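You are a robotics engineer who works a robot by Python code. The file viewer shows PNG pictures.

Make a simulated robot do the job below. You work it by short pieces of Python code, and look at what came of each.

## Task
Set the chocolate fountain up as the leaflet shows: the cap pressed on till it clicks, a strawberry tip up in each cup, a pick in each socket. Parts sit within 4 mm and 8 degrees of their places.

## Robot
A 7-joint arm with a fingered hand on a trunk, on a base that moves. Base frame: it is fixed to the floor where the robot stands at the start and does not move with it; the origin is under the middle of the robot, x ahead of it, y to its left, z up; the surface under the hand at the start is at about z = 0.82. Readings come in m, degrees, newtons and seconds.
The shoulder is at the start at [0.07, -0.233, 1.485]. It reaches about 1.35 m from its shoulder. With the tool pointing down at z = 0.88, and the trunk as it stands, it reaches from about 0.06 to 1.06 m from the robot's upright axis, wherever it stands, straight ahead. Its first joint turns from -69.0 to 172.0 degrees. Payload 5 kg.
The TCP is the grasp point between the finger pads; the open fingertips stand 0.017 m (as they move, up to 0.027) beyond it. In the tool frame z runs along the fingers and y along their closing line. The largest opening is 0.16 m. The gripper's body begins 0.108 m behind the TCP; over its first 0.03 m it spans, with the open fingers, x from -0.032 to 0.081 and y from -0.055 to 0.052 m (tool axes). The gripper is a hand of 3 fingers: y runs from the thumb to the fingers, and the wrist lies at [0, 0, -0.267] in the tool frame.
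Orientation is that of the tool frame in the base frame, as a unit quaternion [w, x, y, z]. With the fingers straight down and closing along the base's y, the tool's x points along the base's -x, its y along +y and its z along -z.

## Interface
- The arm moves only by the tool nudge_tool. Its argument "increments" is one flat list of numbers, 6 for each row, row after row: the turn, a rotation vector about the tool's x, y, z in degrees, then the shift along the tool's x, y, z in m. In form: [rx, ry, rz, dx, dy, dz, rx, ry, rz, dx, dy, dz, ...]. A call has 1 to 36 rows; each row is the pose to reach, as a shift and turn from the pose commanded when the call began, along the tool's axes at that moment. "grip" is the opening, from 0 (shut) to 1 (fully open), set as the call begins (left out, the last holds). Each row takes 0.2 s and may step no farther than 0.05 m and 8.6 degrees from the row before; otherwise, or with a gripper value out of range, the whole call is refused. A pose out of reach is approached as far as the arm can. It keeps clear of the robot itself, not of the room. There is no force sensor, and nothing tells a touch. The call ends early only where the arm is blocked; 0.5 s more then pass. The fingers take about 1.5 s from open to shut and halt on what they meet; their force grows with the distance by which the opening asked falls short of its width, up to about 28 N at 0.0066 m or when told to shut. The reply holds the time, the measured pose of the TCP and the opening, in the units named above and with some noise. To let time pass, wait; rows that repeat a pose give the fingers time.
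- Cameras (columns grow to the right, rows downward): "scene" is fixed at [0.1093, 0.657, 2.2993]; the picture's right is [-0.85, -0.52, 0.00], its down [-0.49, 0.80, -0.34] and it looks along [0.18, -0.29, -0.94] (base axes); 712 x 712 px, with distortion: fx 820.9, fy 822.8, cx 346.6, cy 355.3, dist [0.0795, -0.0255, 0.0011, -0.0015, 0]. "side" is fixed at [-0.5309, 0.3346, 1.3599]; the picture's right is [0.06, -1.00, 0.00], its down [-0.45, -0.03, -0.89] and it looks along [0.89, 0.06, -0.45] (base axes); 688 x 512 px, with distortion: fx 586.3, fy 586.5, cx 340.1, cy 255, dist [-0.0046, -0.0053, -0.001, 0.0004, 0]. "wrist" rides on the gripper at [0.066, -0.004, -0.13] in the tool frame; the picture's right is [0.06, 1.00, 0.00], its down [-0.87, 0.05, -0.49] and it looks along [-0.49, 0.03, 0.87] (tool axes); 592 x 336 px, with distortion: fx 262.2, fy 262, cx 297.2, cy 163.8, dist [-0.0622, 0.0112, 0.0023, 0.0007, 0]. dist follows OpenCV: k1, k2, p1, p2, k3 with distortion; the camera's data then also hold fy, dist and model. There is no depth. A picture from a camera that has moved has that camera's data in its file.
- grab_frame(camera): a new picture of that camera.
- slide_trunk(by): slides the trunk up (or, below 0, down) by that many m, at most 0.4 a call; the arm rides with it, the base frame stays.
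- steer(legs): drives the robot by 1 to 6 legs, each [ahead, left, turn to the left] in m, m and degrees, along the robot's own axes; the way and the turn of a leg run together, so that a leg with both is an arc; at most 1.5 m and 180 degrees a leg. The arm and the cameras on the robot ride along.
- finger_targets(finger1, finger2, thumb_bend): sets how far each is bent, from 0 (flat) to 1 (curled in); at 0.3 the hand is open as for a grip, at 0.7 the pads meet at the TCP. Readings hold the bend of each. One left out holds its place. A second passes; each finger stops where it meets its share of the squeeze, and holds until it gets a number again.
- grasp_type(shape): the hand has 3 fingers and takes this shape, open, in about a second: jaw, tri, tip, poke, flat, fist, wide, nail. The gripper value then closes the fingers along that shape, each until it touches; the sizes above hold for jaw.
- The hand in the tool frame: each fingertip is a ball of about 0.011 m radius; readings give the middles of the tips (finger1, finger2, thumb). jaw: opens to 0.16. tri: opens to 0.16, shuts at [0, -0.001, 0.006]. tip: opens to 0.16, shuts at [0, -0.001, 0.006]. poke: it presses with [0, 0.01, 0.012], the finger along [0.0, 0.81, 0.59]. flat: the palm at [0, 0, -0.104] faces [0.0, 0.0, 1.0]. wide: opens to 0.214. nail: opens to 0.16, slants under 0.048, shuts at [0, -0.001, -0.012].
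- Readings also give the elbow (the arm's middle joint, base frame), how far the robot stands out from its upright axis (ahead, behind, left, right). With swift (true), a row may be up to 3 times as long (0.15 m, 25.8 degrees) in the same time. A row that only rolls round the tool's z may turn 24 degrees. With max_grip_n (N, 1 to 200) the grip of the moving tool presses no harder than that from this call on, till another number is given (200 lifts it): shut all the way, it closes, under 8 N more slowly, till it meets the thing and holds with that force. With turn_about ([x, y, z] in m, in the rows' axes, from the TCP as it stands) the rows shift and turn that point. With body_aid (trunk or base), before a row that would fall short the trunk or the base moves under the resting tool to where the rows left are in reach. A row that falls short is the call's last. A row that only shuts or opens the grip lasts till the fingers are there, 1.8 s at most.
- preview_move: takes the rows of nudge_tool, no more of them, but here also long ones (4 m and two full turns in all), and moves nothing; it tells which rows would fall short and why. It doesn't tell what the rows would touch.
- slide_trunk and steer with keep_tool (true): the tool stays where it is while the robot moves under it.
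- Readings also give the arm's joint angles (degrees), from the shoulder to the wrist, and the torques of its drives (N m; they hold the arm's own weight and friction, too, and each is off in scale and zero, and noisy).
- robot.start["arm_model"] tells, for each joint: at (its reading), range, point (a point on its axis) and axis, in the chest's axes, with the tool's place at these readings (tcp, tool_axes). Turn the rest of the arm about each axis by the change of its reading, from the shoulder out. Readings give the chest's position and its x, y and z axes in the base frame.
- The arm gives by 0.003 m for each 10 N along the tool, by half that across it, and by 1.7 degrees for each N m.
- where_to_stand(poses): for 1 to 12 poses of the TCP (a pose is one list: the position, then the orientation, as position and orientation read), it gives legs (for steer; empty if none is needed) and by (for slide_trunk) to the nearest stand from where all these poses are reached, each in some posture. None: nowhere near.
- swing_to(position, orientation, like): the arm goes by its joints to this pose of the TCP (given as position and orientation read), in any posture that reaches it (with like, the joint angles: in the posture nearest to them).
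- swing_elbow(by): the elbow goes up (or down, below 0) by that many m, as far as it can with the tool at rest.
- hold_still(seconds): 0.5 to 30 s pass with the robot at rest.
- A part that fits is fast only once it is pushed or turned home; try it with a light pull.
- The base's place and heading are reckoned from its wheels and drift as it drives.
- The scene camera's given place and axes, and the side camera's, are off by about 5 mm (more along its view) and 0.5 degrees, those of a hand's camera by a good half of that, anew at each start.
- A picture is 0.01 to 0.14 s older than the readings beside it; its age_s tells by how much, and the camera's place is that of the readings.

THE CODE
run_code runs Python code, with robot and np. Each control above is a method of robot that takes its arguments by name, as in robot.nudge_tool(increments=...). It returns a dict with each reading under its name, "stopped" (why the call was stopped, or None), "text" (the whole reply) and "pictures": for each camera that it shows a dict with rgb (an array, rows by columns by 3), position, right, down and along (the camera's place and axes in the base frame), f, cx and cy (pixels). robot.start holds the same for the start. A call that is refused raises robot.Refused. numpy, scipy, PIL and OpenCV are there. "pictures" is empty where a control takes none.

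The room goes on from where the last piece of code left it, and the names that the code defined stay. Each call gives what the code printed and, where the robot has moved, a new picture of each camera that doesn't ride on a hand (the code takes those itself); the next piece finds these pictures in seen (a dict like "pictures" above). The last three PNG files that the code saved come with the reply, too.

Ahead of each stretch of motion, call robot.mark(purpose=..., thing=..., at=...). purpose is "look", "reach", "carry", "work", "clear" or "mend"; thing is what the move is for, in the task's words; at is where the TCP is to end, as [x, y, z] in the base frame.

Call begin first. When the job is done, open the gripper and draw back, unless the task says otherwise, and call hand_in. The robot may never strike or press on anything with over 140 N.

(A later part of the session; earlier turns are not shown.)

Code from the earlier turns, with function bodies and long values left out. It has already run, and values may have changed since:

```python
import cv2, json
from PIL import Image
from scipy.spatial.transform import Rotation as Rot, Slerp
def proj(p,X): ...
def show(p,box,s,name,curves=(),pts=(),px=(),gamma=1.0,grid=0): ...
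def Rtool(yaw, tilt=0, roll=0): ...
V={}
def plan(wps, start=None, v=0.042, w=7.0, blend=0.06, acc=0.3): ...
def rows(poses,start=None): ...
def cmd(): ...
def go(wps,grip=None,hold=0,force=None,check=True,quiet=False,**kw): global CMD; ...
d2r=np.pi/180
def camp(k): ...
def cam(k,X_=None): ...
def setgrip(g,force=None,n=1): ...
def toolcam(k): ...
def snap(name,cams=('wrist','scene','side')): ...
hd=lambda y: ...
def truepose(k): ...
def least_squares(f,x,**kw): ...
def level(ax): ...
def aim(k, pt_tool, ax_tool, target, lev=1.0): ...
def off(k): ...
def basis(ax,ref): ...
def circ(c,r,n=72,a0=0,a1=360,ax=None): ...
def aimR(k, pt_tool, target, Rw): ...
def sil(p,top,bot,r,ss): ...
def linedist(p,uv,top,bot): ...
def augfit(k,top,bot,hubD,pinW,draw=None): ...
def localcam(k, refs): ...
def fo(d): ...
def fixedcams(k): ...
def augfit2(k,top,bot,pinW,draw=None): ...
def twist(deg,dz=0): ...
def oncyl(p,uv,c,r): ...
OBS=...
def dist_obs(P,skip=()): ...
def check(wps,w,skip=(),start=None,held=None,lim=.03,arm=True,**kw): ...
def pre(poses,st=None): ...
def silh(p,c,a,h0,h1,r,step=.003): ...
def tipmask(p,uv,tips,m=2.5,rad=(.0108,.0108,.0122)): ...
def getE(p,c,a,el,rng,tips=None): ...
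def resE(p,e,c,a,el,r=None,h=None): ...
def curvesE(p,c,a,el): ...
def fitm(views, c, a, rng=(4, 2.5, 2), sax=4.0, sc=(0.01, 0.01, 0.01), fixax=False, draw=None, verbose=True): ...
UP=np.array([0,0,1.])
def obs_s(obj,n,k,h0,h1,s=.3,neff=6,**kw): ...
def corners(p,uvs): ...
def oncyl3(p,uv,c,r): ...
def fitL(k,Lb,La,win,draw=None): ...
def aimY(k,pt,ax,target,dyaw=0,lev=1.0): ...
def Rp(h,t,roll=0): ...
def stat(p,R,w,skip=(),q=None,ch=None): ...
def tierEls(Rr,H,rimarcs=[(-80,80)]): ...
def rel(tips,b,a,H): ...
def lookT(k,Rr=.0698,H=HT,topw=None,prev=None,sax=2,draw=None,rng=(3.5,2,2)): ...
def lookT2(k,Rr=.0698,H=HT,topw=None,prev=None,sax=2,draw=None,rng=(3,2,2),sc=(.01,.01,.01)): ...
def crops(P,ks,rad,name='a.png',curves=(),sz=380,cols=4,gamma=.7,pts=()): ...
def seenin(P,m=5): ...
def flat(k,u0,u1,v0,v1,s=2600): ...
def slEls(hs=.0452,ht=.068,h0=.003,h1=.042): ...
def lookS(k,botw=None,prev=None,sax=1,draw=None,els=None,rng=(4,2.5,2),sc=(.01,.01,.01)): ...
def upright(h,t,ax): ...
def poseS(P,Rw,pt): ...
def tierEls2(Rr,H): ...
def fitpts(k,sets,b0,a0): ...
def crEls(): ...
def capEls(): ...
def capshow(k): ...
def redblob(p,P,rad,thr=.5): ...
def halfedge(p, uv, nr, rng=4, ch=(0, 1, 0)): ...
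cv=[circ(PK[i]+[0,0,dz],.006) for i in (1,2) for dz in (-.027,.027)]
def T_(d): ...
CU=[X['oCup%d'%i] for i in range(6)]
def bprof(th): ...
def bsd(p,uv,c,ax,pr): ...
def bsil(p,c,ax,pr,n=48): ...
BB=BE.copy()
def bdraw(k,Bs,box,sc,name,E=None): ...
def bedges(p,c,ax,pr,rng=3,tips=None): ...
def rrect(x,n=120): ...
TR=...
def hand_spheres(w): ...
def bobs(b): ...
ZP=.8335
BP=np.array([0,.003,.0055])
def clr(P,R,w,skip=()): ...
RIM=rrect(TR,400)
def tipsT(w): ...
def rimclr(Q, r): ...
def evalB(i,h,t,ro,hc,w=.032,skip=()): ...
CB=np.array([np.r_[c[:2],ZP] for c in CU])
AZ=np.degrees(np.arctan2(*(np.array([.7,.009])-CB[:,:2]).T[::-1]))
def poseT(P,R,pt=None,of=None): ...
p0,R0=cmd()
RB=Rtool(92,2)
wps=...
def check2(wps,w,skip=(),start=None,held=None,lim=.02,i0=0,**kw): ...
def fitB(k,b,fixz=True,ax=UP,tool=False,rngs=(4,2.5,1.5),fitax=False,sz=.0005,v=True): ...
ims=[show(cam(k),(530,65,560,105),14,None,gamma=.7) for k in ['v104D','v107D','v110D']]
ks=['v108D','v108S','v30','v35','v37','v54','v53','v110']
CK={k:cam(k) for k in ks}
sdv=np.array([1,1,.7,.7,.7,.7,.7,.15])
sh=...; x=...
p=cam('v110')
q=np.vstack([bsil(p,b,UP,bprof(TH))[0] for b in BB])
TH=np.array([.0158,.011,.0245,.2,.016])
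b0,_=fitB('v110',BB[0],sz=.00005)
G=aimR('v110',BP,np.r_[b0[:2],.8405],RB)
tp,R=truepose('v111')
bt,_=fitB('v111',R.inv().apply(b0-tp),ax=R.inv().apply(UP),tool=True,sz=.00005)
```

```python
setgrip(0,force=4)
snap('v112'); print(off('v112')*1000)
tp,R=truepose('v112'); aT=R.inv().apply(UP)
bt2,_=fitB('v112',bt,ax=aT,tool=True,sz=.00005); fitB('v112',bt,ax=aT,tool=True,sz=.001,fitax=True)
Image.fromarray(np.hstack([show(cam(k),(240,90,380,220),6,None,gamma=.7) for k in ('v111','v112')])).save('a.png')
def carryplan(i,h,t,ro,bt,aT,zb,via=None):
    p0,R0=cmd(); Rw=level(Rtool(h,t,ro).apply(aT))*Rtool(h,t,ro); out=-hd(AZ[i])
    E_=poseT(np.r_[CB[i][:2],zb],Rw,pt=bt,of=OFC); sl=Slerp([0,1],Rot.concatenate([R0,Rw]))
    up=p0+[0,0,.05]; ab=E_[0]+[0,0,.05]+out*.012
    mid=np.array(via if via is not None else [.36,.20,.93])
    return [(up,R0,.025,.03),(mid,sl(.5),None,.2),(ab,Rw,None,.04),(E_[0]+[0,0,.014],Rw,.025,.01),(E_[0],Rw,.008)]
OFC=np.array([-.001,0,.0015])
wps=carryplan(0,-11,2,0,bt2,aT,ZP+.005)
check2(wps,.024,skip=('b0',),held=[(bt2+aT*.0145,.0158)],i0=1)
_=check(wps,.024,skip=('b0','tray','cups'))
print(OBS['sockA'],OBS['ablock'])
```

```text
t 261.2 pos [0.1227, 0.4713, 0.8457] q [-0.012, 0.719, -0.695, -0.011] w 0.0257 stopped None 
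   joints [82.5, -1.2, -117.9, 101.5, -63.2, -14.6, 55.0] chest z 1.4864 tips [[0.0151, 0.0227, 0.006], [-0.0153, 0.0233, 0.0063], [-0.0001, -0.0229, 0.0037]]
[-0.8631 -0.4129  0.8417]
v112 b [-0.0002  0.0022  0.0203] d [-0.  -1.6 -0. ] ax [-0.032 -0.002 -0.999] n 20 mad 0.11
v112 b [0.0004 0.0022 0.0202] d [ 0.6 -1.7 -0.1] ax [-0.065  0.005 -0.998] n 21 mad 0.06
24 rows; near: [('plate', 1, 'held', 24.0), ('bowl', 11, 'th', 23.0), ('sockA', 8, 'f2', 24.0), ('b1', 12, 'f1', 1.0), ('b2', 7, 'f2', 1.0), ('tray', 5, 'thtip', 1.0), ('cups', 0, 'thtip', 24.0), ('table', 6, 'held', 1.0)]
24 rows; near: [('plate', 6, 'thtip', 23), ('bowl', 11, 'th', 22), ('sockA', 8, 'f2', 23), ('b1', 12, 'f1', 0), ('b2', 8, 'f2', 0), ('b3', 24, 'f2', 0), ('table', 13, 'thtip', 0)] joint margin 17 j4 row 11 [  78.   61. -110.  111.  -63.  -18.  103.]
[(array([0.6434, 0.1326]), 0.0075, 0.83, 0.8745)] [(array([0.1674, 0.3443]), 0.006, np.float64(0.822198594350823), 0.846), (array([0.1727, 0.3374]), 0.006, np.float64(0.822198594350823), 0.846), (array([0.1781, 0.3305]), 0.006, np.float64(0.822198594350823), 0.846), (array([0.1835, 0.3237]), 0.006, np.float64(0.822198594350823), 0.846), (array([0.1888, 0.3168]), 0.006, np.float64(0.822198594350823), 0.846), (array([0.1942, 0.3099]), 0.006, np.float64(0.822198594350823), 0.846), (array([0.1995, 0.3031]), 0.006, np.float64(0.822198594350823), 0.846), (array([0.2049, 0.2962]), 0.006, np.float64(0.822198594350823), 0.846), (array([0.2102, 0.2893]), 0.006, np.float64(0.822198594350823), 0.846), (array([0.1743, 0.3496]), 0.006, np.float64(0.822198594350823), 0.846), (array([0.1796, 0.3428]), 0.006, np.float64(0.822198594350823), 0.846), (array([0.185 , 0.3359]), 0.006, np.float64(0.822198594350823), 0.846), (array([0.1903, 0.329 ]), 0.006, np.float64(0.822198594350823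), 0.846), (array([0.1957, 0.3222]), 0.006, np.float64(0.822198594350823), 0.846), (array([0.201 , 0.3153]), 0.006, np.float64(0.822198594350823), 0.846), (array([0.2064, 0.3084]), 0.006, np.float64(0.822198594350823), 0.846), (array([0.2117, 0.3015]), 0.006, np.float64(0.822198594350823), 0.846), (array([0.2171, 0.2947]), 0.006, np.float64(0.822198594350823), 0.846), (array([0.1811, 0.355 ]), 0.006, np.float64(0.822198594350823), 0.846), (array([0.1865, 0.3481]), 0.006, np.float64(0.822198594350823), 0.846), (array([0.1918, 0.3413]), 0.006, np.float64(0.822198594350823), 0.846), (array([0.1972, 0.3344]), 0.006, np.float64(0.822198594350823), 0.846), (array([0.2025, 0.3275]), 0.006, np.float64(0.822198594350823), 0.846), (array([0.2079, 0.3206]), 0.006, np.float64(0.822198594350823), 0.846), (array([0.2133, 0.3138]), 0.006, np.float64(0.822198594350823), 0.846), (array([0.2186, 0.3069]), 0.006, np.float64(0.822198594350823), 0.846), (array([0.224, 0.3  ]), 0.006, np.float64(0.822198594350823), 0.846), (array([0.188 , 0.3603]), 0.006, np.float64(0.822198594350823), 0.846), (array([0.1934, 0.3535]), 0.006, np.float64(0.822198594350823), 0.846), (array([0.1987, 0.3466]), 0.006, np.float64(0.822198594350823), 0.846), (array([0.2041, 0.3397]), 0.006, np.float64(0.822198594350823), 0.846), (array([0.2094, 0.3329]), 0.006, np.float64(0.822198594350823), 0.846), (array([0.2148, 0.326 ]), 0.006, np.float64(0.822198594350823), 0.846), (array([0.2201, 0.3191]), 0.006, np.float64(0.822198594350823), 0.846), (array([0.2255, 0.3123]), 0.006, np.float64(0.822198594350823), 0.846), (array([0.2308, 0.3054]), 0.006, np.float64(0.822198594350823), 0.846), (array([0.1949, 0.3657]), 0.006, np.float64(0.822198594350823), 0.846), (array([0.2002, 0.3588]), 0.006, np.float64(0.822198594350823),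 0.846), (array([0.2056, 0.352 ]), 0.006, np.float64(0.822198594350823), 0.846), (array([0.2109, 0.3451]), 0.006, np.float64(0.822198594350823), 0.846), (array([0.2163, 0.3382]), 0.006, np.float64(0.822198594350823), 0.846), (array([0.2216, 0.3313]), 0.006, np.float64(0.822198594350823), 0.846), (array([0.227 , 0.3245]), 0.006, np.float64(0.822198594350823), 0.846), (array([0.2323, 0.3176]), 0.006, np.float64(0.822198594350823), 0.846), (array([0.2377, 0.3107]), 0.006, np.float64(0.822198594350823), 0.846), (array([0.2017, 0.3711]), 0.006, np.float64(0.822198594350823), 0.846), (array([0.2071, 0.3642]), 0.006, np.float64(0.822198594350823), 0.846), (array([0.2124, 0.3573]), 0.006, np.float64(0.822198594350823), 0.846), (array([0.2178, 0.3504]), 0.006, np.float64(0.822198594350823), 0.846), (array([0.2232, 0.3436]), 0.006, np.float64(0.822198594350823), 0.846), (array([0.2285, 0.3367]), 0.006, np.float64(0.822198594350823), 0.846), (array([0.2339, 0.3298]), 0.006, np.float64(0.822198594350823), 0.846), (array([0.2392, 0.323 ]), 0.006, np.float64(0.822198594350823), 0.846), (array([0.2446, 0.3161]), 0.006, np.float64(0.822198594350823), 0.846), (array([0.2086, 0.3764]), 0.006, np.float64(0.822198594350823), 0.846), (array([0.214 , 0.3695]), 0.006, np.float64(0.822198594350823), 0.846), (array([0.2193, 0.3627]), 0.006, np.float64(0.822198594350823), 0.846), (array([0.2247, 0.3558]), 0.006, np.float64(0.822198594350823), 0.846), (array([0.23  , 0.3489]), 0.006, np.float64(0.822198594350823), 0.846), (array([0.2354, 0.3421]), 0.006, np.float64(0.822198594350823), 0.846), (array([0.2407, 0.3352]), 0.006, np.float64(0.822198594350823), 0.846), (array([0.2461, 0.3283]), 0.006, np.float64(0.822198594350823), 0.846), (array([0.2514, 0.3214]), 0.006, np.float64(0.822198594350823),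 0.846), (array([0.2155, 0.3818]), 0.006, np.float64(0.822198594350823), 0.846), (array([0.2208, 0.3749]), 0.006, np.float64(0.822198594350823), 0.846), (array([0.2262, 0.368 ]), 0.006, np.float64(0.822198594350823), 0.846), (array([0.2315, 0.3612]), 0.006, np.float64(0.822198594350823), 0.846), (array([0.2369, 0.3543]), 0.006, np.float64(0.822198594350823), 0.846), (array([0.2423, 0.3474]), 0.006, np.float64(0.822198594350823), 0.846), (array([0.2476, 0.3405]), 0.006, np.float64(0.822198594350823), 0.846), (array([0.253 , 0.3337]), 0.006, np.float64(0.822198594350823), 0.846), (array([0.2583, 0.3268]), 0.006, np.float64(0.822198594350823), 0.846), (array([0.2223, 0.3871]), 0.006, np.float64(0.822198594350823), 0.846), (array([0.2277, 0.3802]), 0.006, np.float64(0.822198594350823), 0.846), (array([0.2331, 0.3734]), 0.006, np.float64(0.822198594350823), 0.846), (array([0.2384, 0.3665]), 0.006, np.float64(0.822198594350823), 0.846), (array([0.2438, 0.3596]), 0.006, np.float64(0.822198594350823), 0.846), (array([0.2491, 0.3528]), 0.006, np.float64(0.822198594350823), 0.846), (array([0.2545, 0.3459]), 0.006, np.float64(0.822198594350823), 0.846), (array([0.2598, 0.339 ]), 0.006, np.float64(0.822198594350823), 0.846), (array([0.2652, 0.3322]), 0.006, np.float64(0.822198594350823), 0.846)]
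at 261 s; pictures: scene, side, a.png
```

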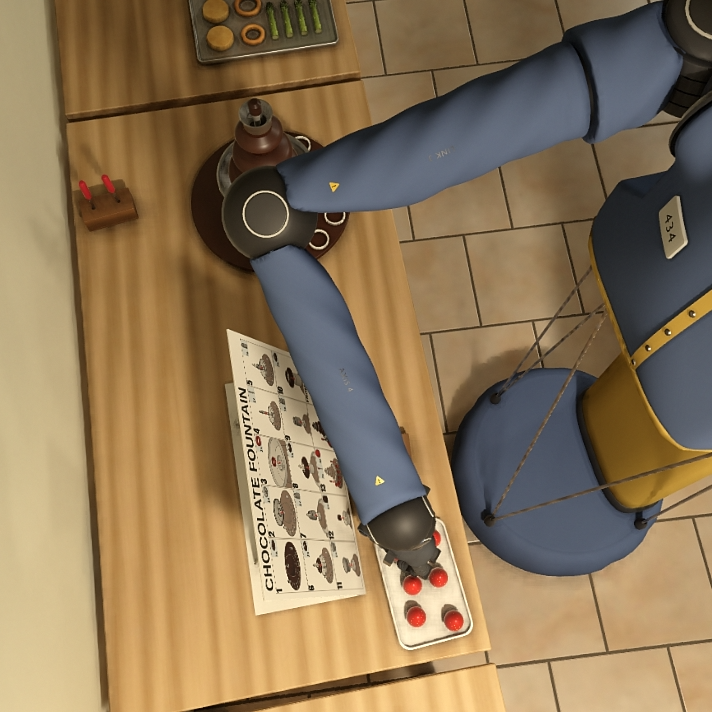

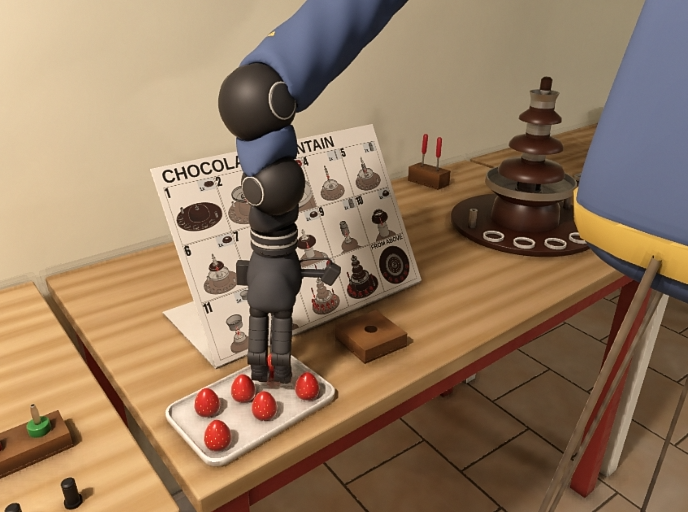

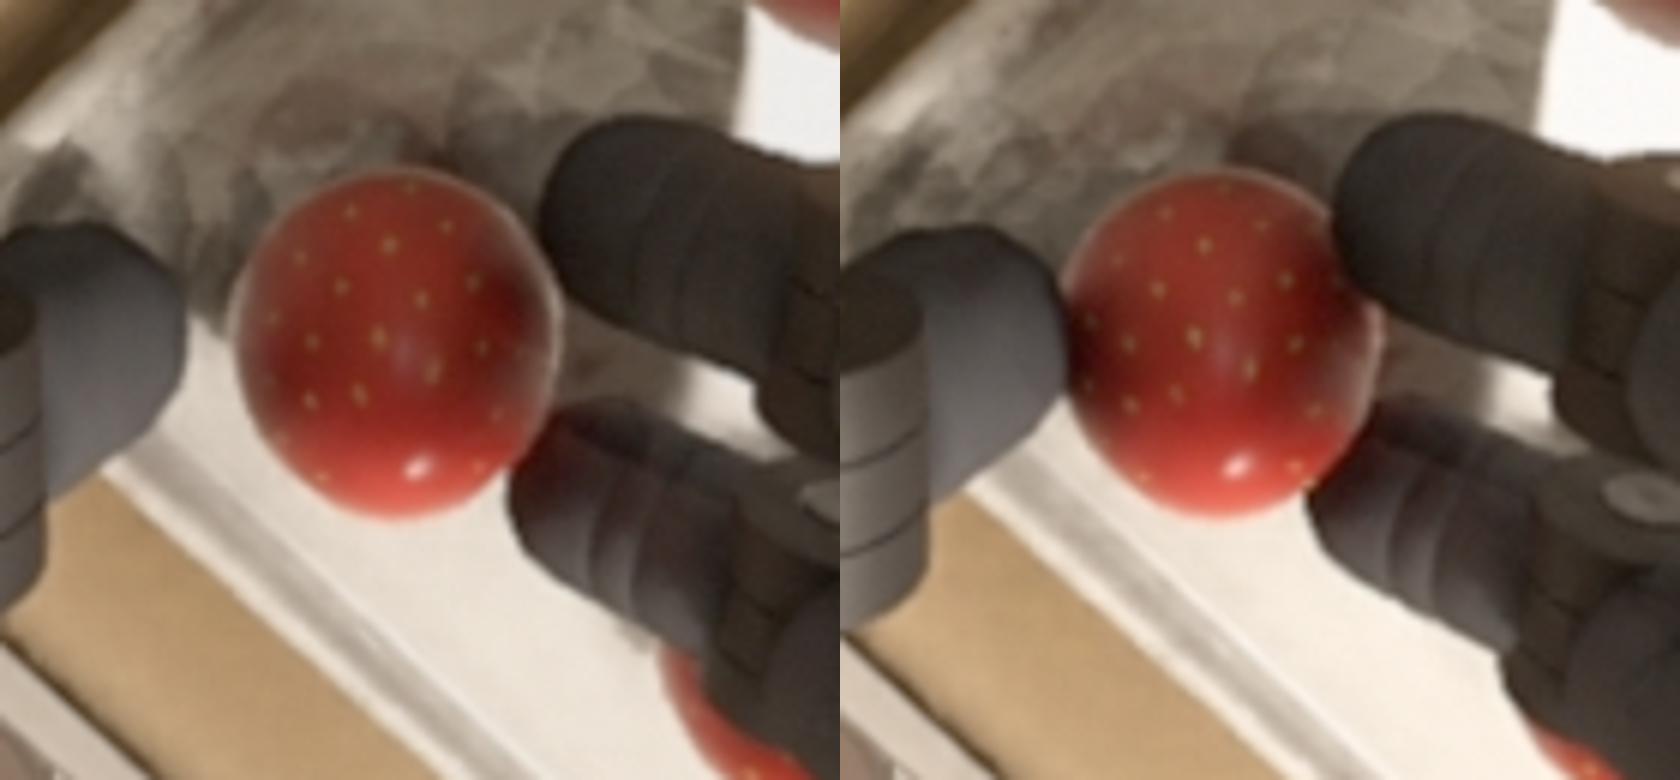

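```python
BP=np.array([0,.0023,.0055])
w2=wps[:3]+[(wps[4][0]+[0,0,.022],wps[4][1],.025)]
robot.mark(purpose='carry',thing='strawberry',at=list(map(float,wps[4][0])))
go(w2)
snap('v113'); print(off('v113')*1000)
bt3,_=fitB('v113',bt2,ax=aT,tool=True,sz=.00005); fitB('v113',bt2,ax=aT,tool=True,sz=.001,fitax=True)
tp,R=truepose('v113'); print('berry world',tp+R.apply(bt3),R.apply(aT))
cv=[circ(np.r_[c[:2],.840],.0195) for c in CU]
show(cam('v113'),(100,0,500,250),4,'a.png',gamma=.7,curves=cv,px=bsil(toolcam('v113'),bt3,aT,bprof(TH))[0]);
```

```text
t 266.2 pos [0.5925, 0.0916, 0.8805] q [0.017, 0.092, 0.996, -0.002] w 0.0251 stopped None 
   joints [86.9, 60.1, -120.5, 113.3, -60.2, -16.2, 106.2] chest z 1.4956 tips [[0.0151, 0.0227, 0.006], [-0.0146, 0.022, 0.0059], [-0.0001, -0.0229, 0.0037]]
   rows 22 err mm [-0.5 -0.2  1.2] deg [ 0.02 -0.11  0.44]
[ 0.2595 -0.5735  0.6807]
Traceback (most recent call last):
  File "code204", line 6, in <module>
    bt3,_=fitB('v113',bt2,ax=aT,tool=True,sz=.00005); fitB('v113',bt2,ax=aT,tool=True,sz=.001,fitax=True)
    ^^^^^
TypeError: cannot unpack non-iterable NoneType object
at 266 s; pictures: scene, side
```

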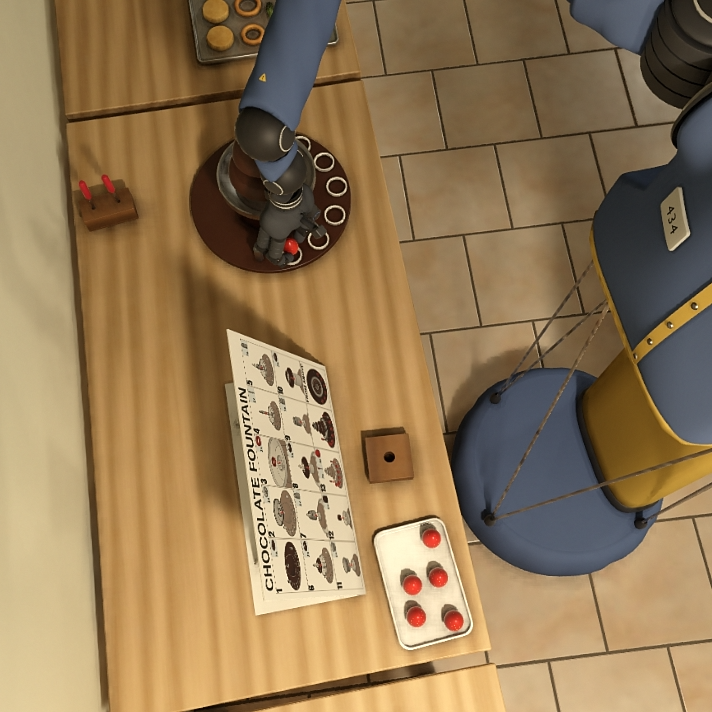

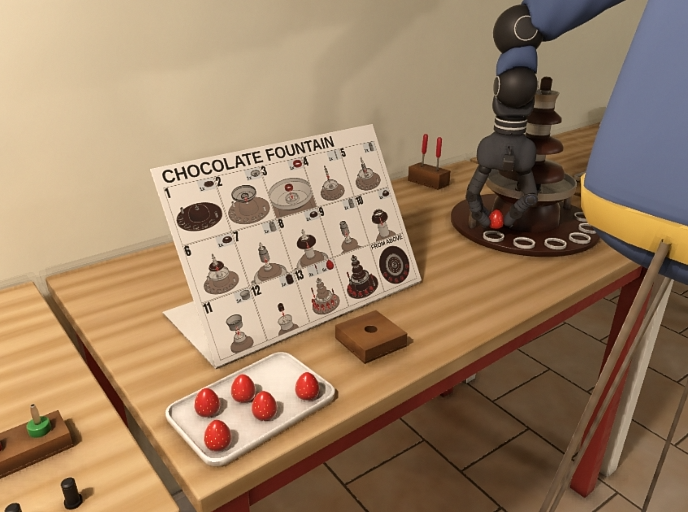

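```python
tp,R=truepose('v113'); print('berry world',tp+R.apply(bt2),R.apply(aT))
cv=[circ(np.r_[c[:2],.840],.0195) for c in CU]
show(cam('v113'),(100,0,500,250),4,'a.png',gamma=.7,curves=cv,px=bsil(toolcam('v113'),bt2,aT,bprof(TH))[0]);
Image.fromarray(np.hstack([show(cam(k),(240,90,380,220),6,None,gamma=.7) for k in ('v112','v113')])).save('b.png')
```

```text
berry world [0.5946 0.0933 0.8597] [-0.003 -0.001  1.   ]
at 266 s; pictures: a.png, b.png
```

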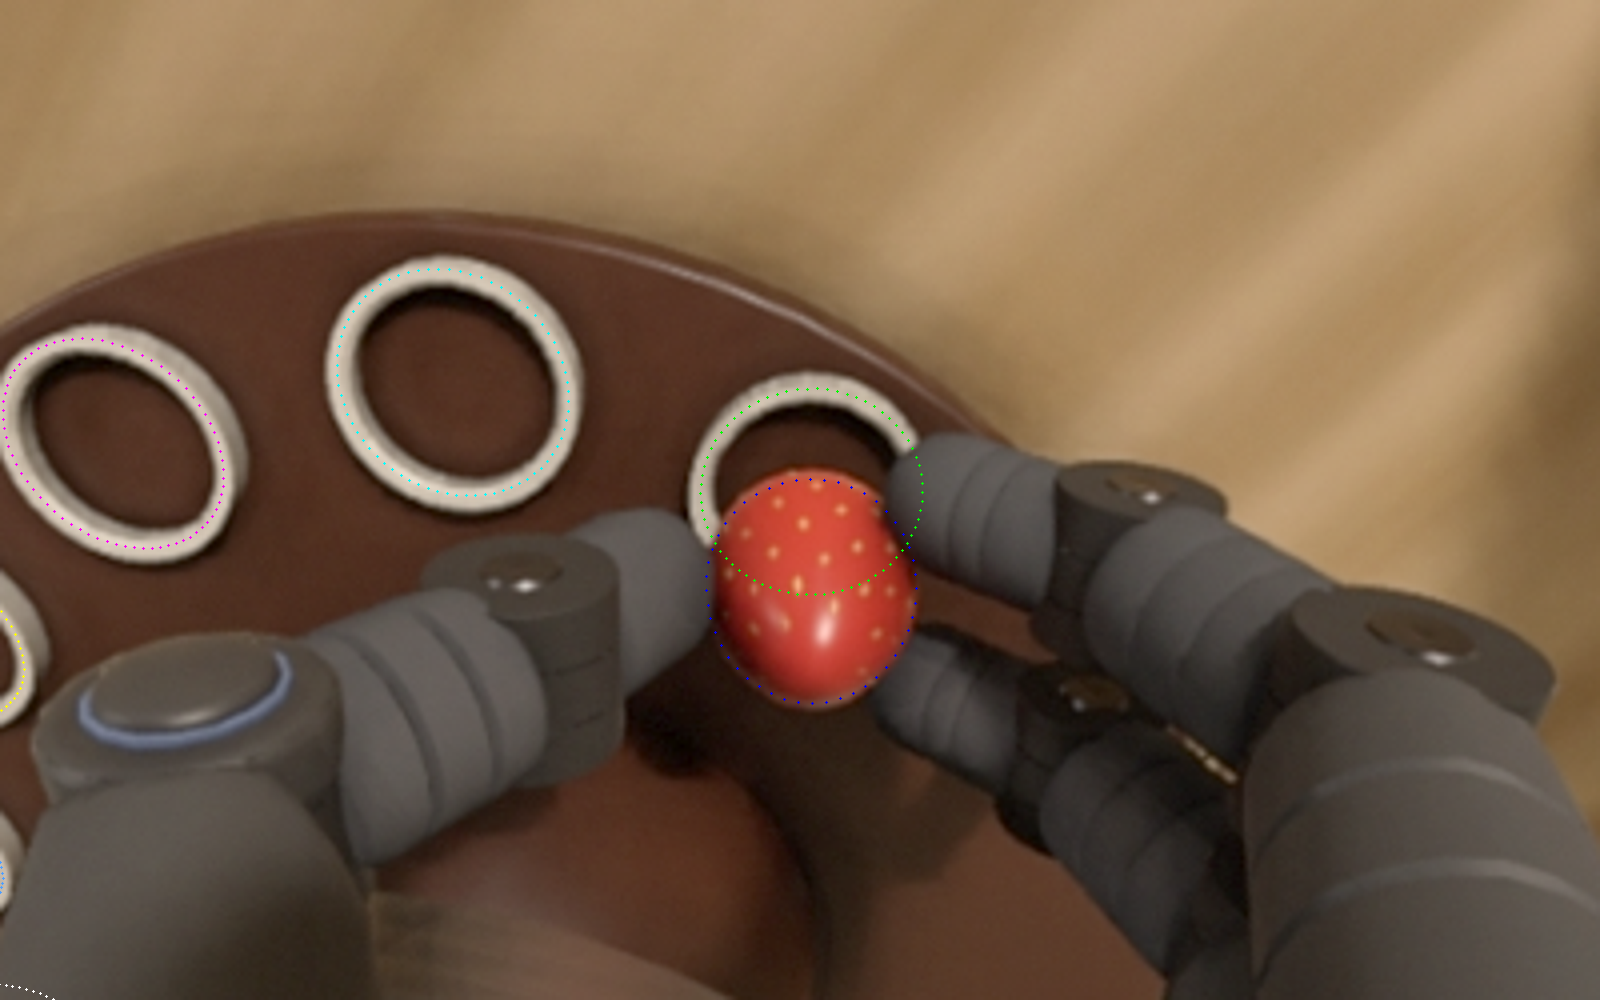

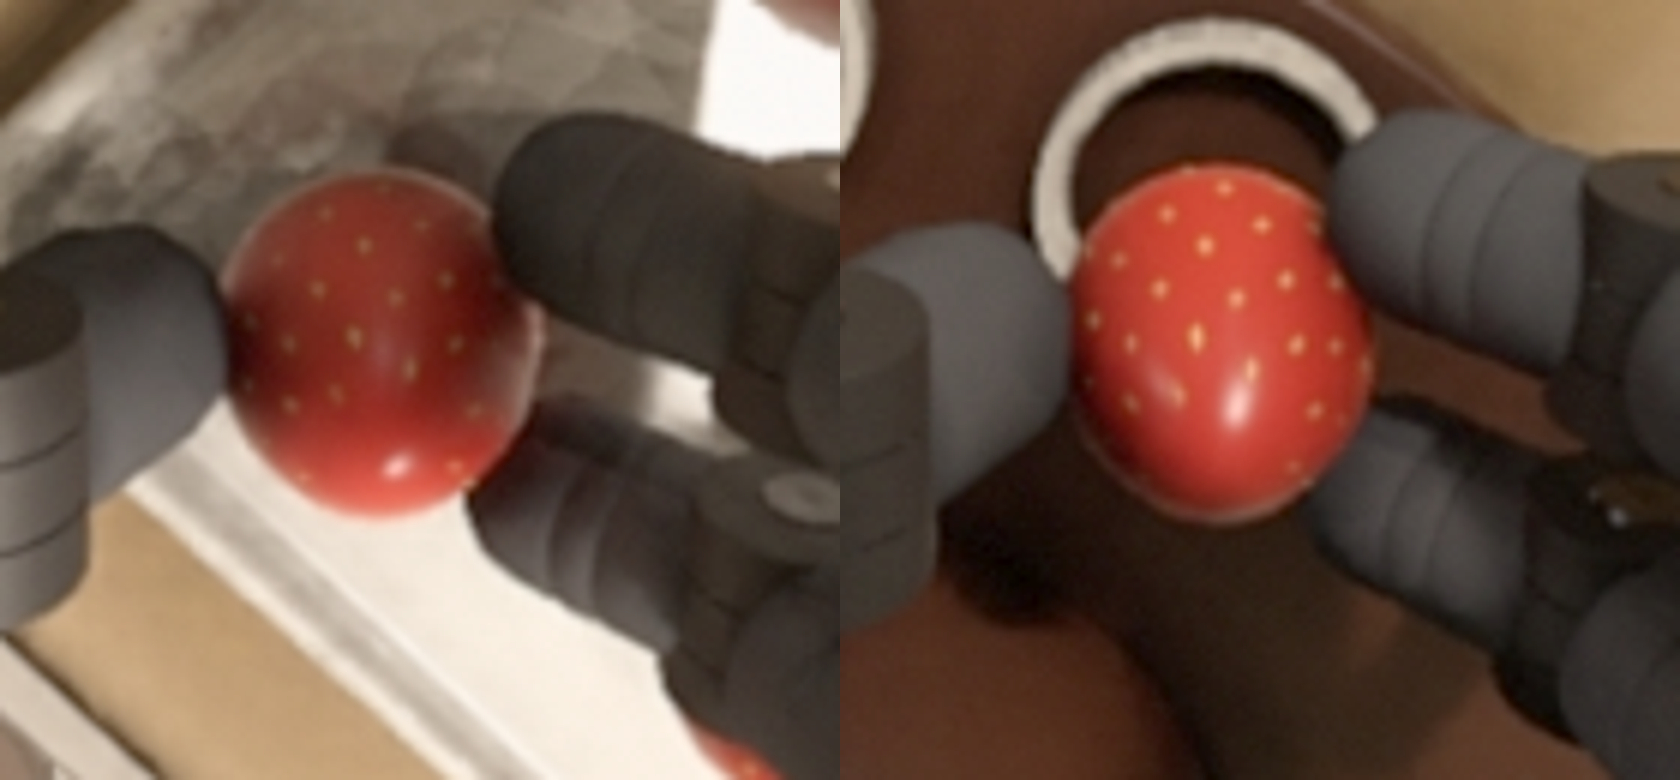

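```python
G=aim('v113',bt2,aT,np.r_[CB[0][:2],ZP+.0042],lev=0)
robot.mark(purpose='carry',thing='strawberry',at=list(map(float,G[0])))
go([(G[0],G[1],.009)])
snap('v114'); print(off('v114')*1000); tp,R=truepose('v114'); print('berry world',tp+R.apply(bt2),R.apply(aT))
robot.mark(purpose='clear',thing='strawberry',at=list(map(float,G[0])))
setgrip(.2)
snap('v115')
def cupshow(ks,i,name='a.png'):
    ims=[]
    for k in ks:
        p=cam(k); u=proj(p,CB[i]+[0,0,.015]); r=int(.04*p['f']/((CB[i]-p['position'])@p['along']))
        ims.append(cv2.resize(show(p,(u[0]-r,u[1]-r,u[0]+r,u[1]+r),480/(2*r),None,gamma=.7,px=bsil(p,CB[i],UP,bprof(TH),n=30)[0],curves=[circ(np.r_[CB[i][:2],.84],.0195)]),(480,480)))
    Image.fromarray(np.hstack(ims)).save(name)
cupshow(['v114','v115','v115S','v115D'],0)
```

```text
t 267.3 pos [0.5911, 0.0913, 0.8585] q [0.018, 0.092, 0.996, -0.001] w 0.0251 stopped None 
   joints [84.8, 59.3, -120.5, 111.8, -58.4, -17.2, 105.3] chest z 1.4957 tips [[0.015, 0.0216, 0.0055], [-0.0146, 0.022, 0.0059], [-0.0001, -0.0229, 0.0037]]
   rows 3 err mm [-0.6 -1.1  1.2] deg [ 0.13 -0.24  0.45]
[ 0.288  -1.3543  0.9483]
berry world [0.5933 0.0931 0.838 ] [-0.0047 -0.0028  1.    ]
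t 268.5 pos [0.591, 0.0916, 0.8584] q [0.017, 0.092, 0.996, -0.002] w 0.0314 stopped None 
   joints [84.8, 59.3, -120.5, 111.8, -58.4, -17.2, 105.3] chest z 1.4956 tips [[0.0154, 0.0257, 0.006], [-0.0145, 0.0264, 0.0056], [0.0003, -0.0282, 0.0045]]
at 269 s; pictures: scene, side, a.png
```

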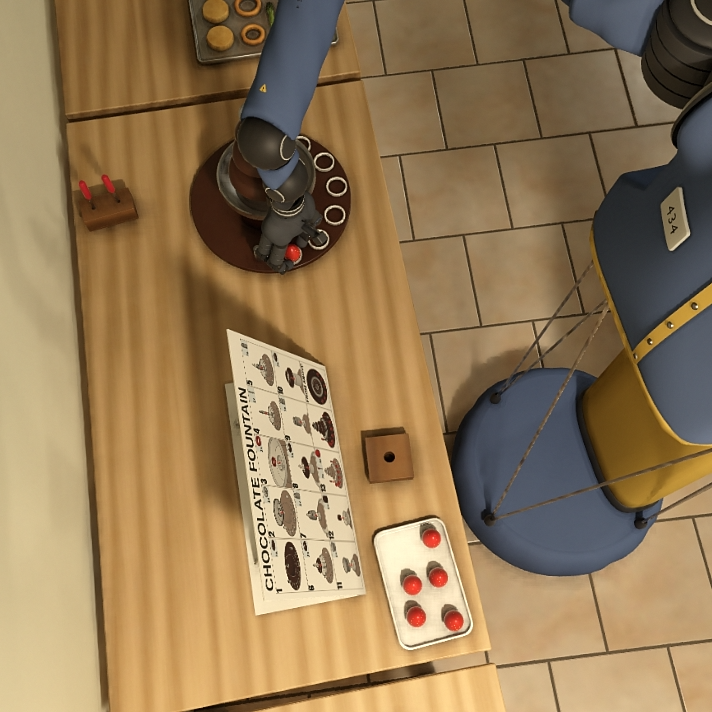

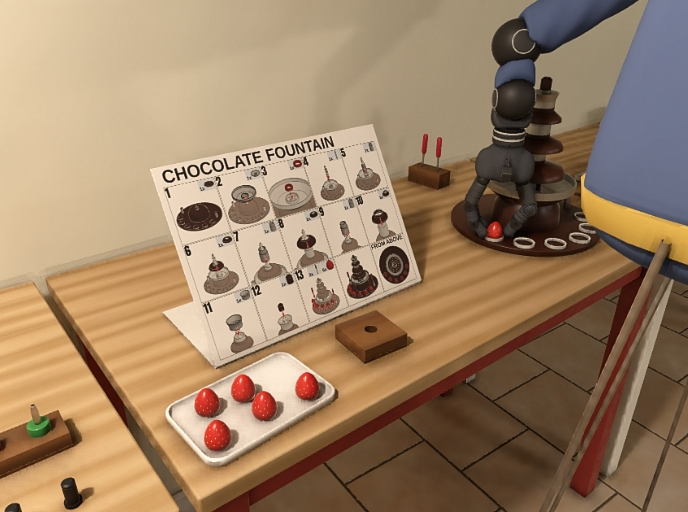

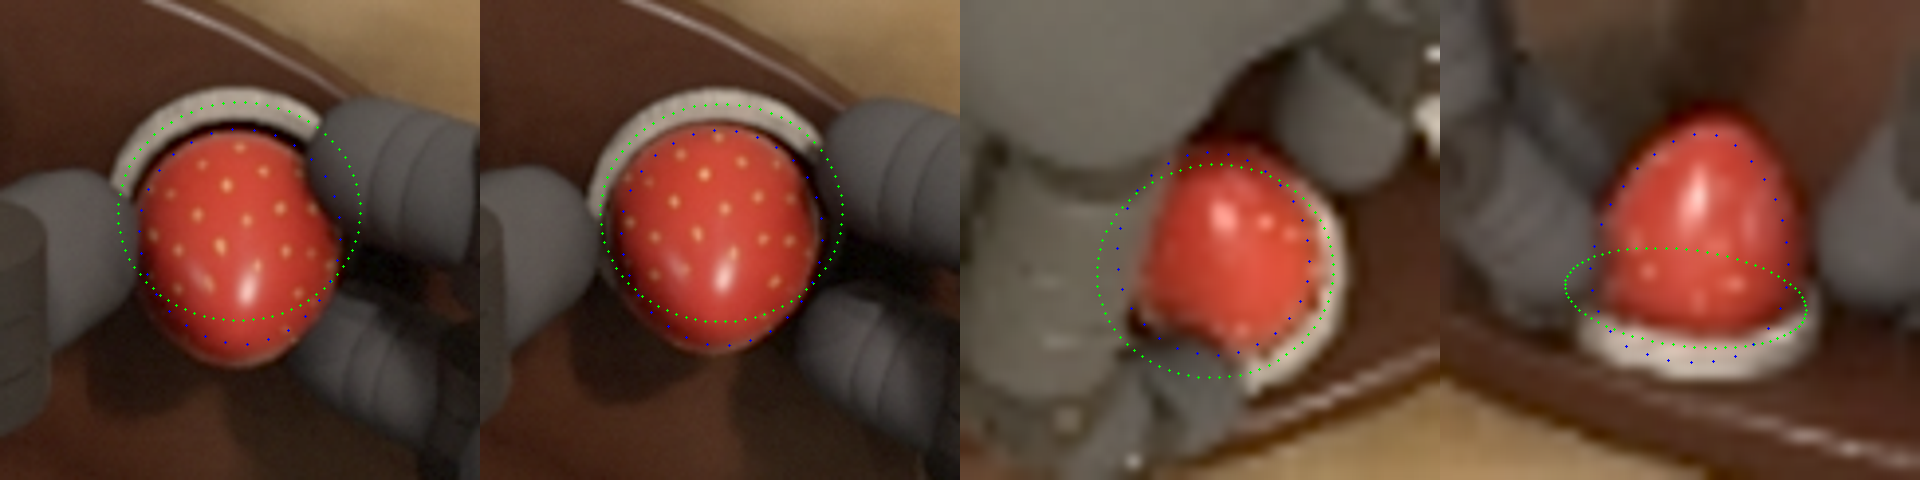

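```python
for k in ['v108S','v115S','v108D','v115D']: print(k,V[k]['position'],camp(k),cam(k)['position'],proj(cam(k),CB[0]))
a=V['v110S']['rgb'].astype(np.float32).mean(2); b=V['v115S']['rgb'].astype(np.float32).mean(2); c=V['v108S']['rgb'].astype(np.float32).mean(2)
def shiftof(ka,kb,box):
    a=V[ka]['rgb'].astype(np.float32).mean(2); b=V[kb]['rgb'].astype(np.float32).mean(2); x0,y0,x1,y1=box
    M=np.eye(2,3,dtype=np.float32); M[0,2]=x0; M[1,2]=y0
    cc,M=cv2.findTransformECC(a[y0:y1,x0:x1],b,M,cv2.MOTION_TRANSLATION,(3,100,1e-5),None,1); return (M[:,2]-[x0,y0]).round(2),round(cc,3)
print(shiftof('v108S','v115S',(322,150,356,228)),shiftof('v108D','v115D',(535,230,580,260)),shiftof('v108S','v115S',(365,425,420,490)))
```

```text
v108S [0.1093 0.657  2.2993] ['scene', 'drift'] [0.0986 0.661  2.3016] [291.0004 255.579 ]
v115S [0.1093 0.657  2.2993] ['scene', 'drift'] [0.0986 0.661  2.3016] [291.0004 255.579 ]
v108D [-0.5309  0.3346  1.3599] ['side', 'drift'] [-0.5403  0.3317  1.3582] [492.5306 237.845 ]
v115D [-0.5309  0.3346  1.3599] ['side', 'drift'] [-0.5403  0.3317  1.3582] [492.5306 237.845 ]
(array([-0.01,  0.  ]), 0.999) (array([0.01, 0.02]), 0.999) (array([ 0.  , -0.01]), 0.999)
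at 269 s; pictures: none, as the robot has not moved
```

```python
OBS['c0']=bobs(CB[0]); del OBS['b0']
b1,_=fitB('v111',BB[1],sz=.00005); b1b,_=fitB('v110',BB[1],sz=.00005); BB[1]=(b1+b1b)/2; OBS['b1']=bobs(BB[1])
OFT=np.array([-.0016,-.001,.0005]); OFC=np.array([0,-.001,.001])
def reachplan(ci,i,h,t,ro,zc,via=None):
    p0,R0=cmd(); Rw=Rtool(h,t,ro); out=-hd(AZ[ci]); G=poseT(np.r_[BB[i][:2],zc],Rw); sl=Slerp([0,1],Rot.concatenate([R0,Rw]))
    mid=np.array(via if via is not None else [.36,.20,.93])
    return [(p0+[0,0,.052]+out*.003,R0,.022,.02),(mid,sl(.5),None,.2),(G[0]+[0,0,.06],Rw,None,.028),(G[0]+[0,0,.012],Rw,.022,.01),(G[0],Rw,.008)]
RIM[:,2]=.831
for h in (100,110,120):
    print(h,evalB(1,h,0,6,.8422-BB[1][2]))
wps=reachplan(0,1,112,0,6,.8422)
check2(wps,.032,skip=('cups',),i0=1); _=check(wps,.032,skip=('cups','tray'))
```

```text
v111 b [0.0777 0.4206 0.8255] d [-0.9 -0.6  0. ] ax [-0.  0.  1.] n 30 mad 0.21
v110 b [0.0785 0.4214 0.8255] d [-0.1  0.1  0. ] ax [0. 0. 1.] n 26 mad 0.07
100 (np.float64(0.0017109425193204426), np.float64(0.0018850517946238377), array([0.0189, 0.0189, 0.0141]))
110 (np.float64(0.0017704660218674506), np.float64(0.0018850517946238377), array([0.0189, 0.0189, 0.0141]))
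120 (np.float64(0.0019893844647020376), np.float64(0.0018850517946238377), array([0.0189, 0.0189, 0.0141]))
27 rows; near: [('plate', 10, 'thtip', 1.0), ('bowl', 12, 'th', 1.0), ('sockA', 10, 'f2', 1.0), ('b1', 2, 'f1tip', 27.0), ('tray', 2, 'f1tip', 27.0), ('c0', 3, 'thtip', 1.0), ('table', 5, 'thtip', 27.0)]
27 rows; near: [('plate', 13, 'thtip', 0), ('bowl', 12, 'th', 0), ('sockA', 10, 'f2', 0), ('b1', 2, 'f1tip', 26), ('b3', 22, 'f2tip', 26), ('c0', 4, 'thtip', 0), ('table', 5, 'thtip', 26)] joint margin 15 j5 row 13 [  78.    1. -115.  103.  -64.  -12.   34.]
at 269 s; pictures: none, as the robot has not moved
```

```python
def lookB(k,i,box=(230,80,390,230)):
    tp,R=truepose(k); aT=R.inv().apply(UP); print('off',(off(k)*1000).round(1),'ball centre',tp+R.apply(BP),'tips z',[round(float((tp+R.apply(t))[2]),4) for t in V[k]['st']['fingertips']])
    r=fitB(k,R.inv().apply(BB[i]-tp),ax=aT,tool=True,sz=.00005)
    bt=r[0] if r else R.inv().apply(BB[i]-tp); s=(BP-bt)@aT; print('   axis passes grip point at',((bt+aT*s-BP)*1000).round(1),'height',round(s*1000,1))
    return bt,aT,np.linalg.norm(bt+aT*s-BP)
check2(wps,.036,skip=('cups',),i0=0)
robot.mark(purpose='reach',thing='strawberry',at=list(map(float,wps[-1][0])))
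go(wps,grip=.225)
snap('v116'); bt,aT,e=lookB('v116',1)
show(cam('v116'),(200,40,440,260),4,'a.png',gamma=.8); cupshow(['v116S','v116D'],0,'b.png')
```

```text
27 rows; near: [('plate', 6, 'thtip', 0.0), ('bowl', 12, 'th', 0.25), ('sockA', 9, 'f2', 0.0), ('b1', 3, 'f1tip', 27.0), ('tray', 2, 'f1tip', 27.0), ('c0', 4, 'thtip', 0.0), ('table', 4, 'thtip', 27.0)]
t 274.4 pos [0.0815, 0.4217, 0.8473] q [0.044, 0.828, -0.559, -0.029] w 0.0364 stopped None 
   joints [80.8, -0.1, -118.0, 104.9, -61.4, -11.2, 36.4] chest z 1.4933 tips [[0.0157, 0.0292, 0.0066], [-0.0155, 0.0273, 0.0054], [0.0, -0.0302, 0.0052]]
   rows 27 err mm [-0.9 -1.4  0.4] deg [-0.08  0.01 -0.04]
off [-1.  -1.1  0.3] ball centre [0.0787 0.4208 0.842 ] tips z [0.8438, 0.8448, 0.8389]
v116 b [-0.0004  0.0003  0.0219] d [-0.  -0.8 -0.1] ax [ 0.001  0.106 -0.994] n 26 mad 0.13
   axis passes grip point at [-0.4 -0.3 -0. ] height 16.5
at 274 s; pictures: scene, side, a.png, b.png
```

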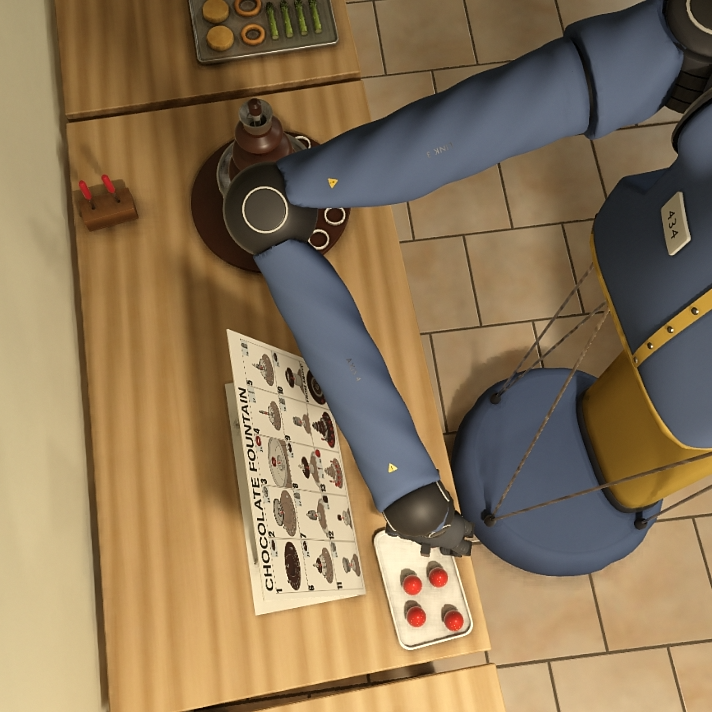

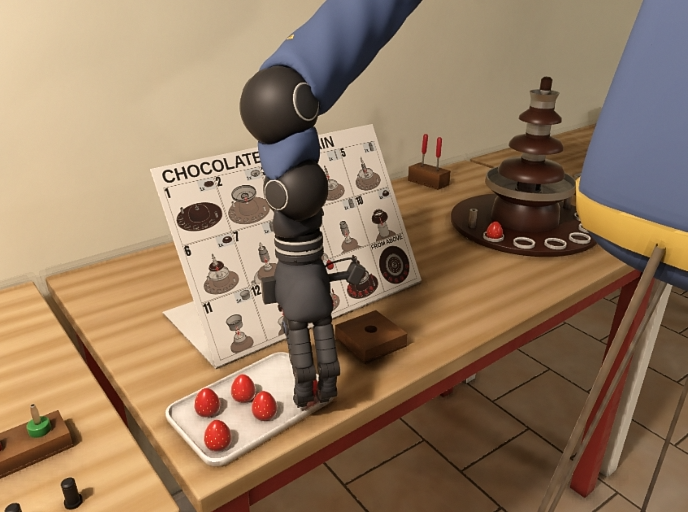

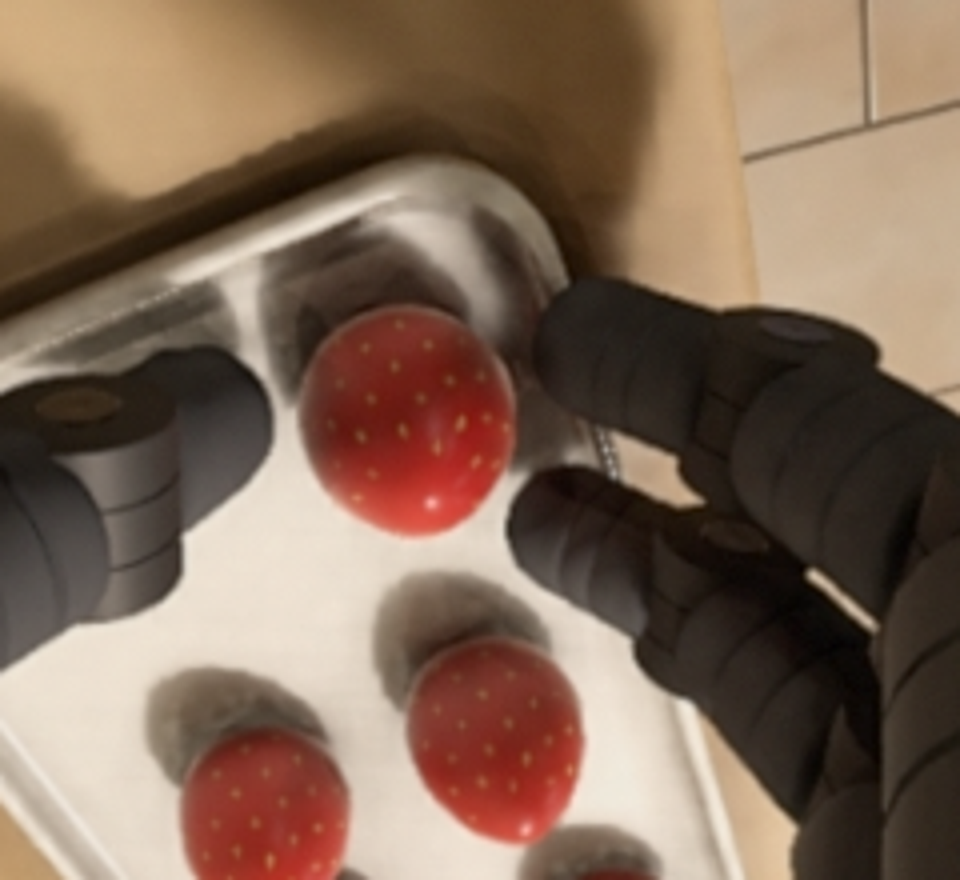

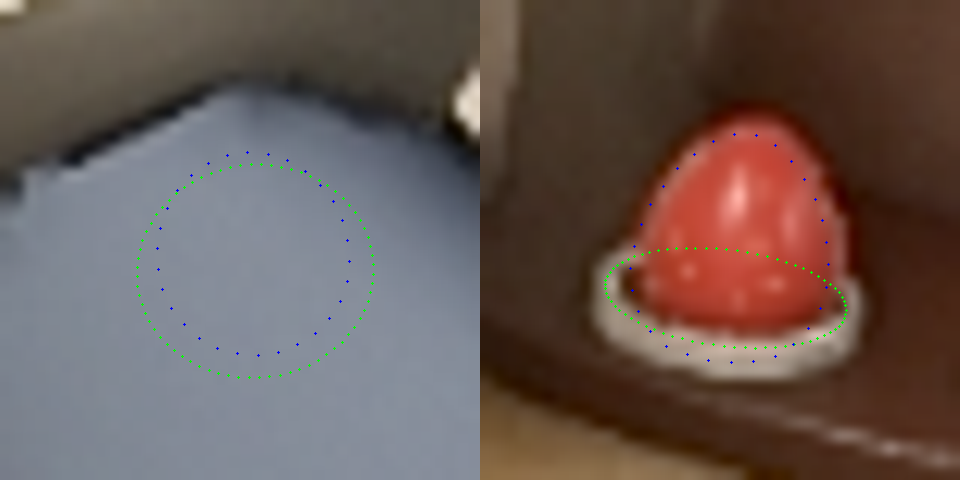

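```python
def gripB(k,bt,aT,kprev):
    setgrip(0,force=4); snap(k)
    r=fitB(k,bt,ax=aT,tool=True,sz=.00005); fitB(k,bt,ax=aT,tool=True,sz=.001,fitax=True)
    Image.fromarray(np.hstack([show(cam(q),(240,90,380,220),5,None,gamma=.7) for q in (kprev,k)])).save('a.png')
    return r[0] if r else bt
bt=gripB('v117',bt,aT,'v116')
for i in (2,3,4,5): fitB('v116',BB[i],sz=.00005)
FA=np.array([.7,.009])
def polar(az,r,z): return np.r_[FA+r*np.array([np.cos(az*d2r),np.sin(az*d2r)]),z]
def carryplan(i,h,t,ro,bt,aT,zb,vias):
    p0,R0=cmd(); Rw=level(Rtool(h,t,ro).apply(aT))*Rtool(h,t,ro); out=-hd(AZ[i])
    E_=poseT(np.r_[CB[i][:2],zb],Rw,pt=bt,of=OFC); sl=Slerp([0,1],Rot.concatenate([R0,Rw]))
    up=p0+[0,0,.052]; ab=E_[0]+[0,0,.048]+out*.01
    return [(up,R0,.025,.02)]+[(np.array(v),sl(f),None,.2) for v,f in vias]+[(ab,Rw,None,.025),(E_[0]+[0,0,.012],Rw,.022,.01),(E_[0],Rw,.008)]
wps=carryplan(5,83,0,6,bt,aT,ZP+.0045,[((.47,-.01,.93),.55),(polar(245,.235,.92),.9)])
check2(wps,.024,skip=('b1',),held=[(bt+aT*.0145,.0158)],i0=1,lim=.03); _=check(wps,.024,skip=('b1','tray','cups'))
check2([wps[-1]],.032,start=(wps[-1][0]+[0,0,.05],wps[-1][1]),lim=.03)
print(robot.preview_move(increments=rows(plan(wps,start=cmd()),cmd()))['text'][:300])
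```

```text
t 275.5 pos [0.0817, 0.421, 0.8481] q [0.046, 0.828, -0.558, -0.031] w 0.0202 stopped None 
   joints [80.9, -0.1, -117.8, 104.8, -61.5, -10.8, 36.4] chest z 1.4932 tips [[0.0154, 0.0221, 0.007], [-0.0152, 0.0214, 0.006], [0.0001, -0.021, 0.0054]]
v117 b [0.0011 0.0011 0.022 ] d [1.5 0.9 0.1] ax [ 0.001  0.106 -0.994] n 20 mad 0.24
v117 b [-0.0074 -0.0005  0.0325] d [-7.  -0.8 10.6] ax [ 0.091  0.294 -0.952] n 24 mad 0.19
v116 b [0.0672 0.5063 0.8255] d [0.4 0.  0. ] ax [0. 0. 1.] n 39 mad 0.11
v116 b [0.0359 0.4718 0.8255] d [0.3 0.2 0. ] ax [0. 0. 1.] n 39 mad 0.16
v116 b [0.0364 0.5454 0.8255] d [ 1.3 -1.2  0. ] ax [0. 0. 1.] n 35 mad 0.19
v116 b [-0.0208  0.518   0.8255] d [0.2 0.3 0. ] ax [-0.  0.  1.] n 35 mad 0.25
30 rows; near: [('plate', 1, 'held', 30.0), ('bowl', 6, 'f2', 29.75), ('sockB', 6, 'th', 30.0), ('b3', 22, 'f2tip', 1.0), ('tray', 6, 'f1tip', 1.0), ('cups', 0, 'thtip', 30.0), ('table', 6, 'held', 1.0)]
30 rows; near: [('plate', 5, 'thtip', 29), ('bowl', 6, 'f2', 29), ('sockB', 6, 'th', 29), ('b3', 23, 'f2tip', 0), ('table', 12, 'thtip', 0)] joint margin 12 j4 row 13 [  72.   79. -104.   97.  -61.   -1.  -21.]
7 rows; near: [('plate', 4, 'thtip', 7.0), ('bowl', 6, 'f2', 6.75), ('sockB', 6, 'th', 7.0), ('cups', 1, 'thtip', 7.0), ('table', 16, 'thtip', 7.0)]
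every row is in reach
fingertips at the last pose, as now bent (base frame): [[0.695, -0.137, 0.856], [0.7, -0.108, 0.857], [0.741, -0.128, 0.853]]
at 275 s; pictures: scene, side, a.png
```

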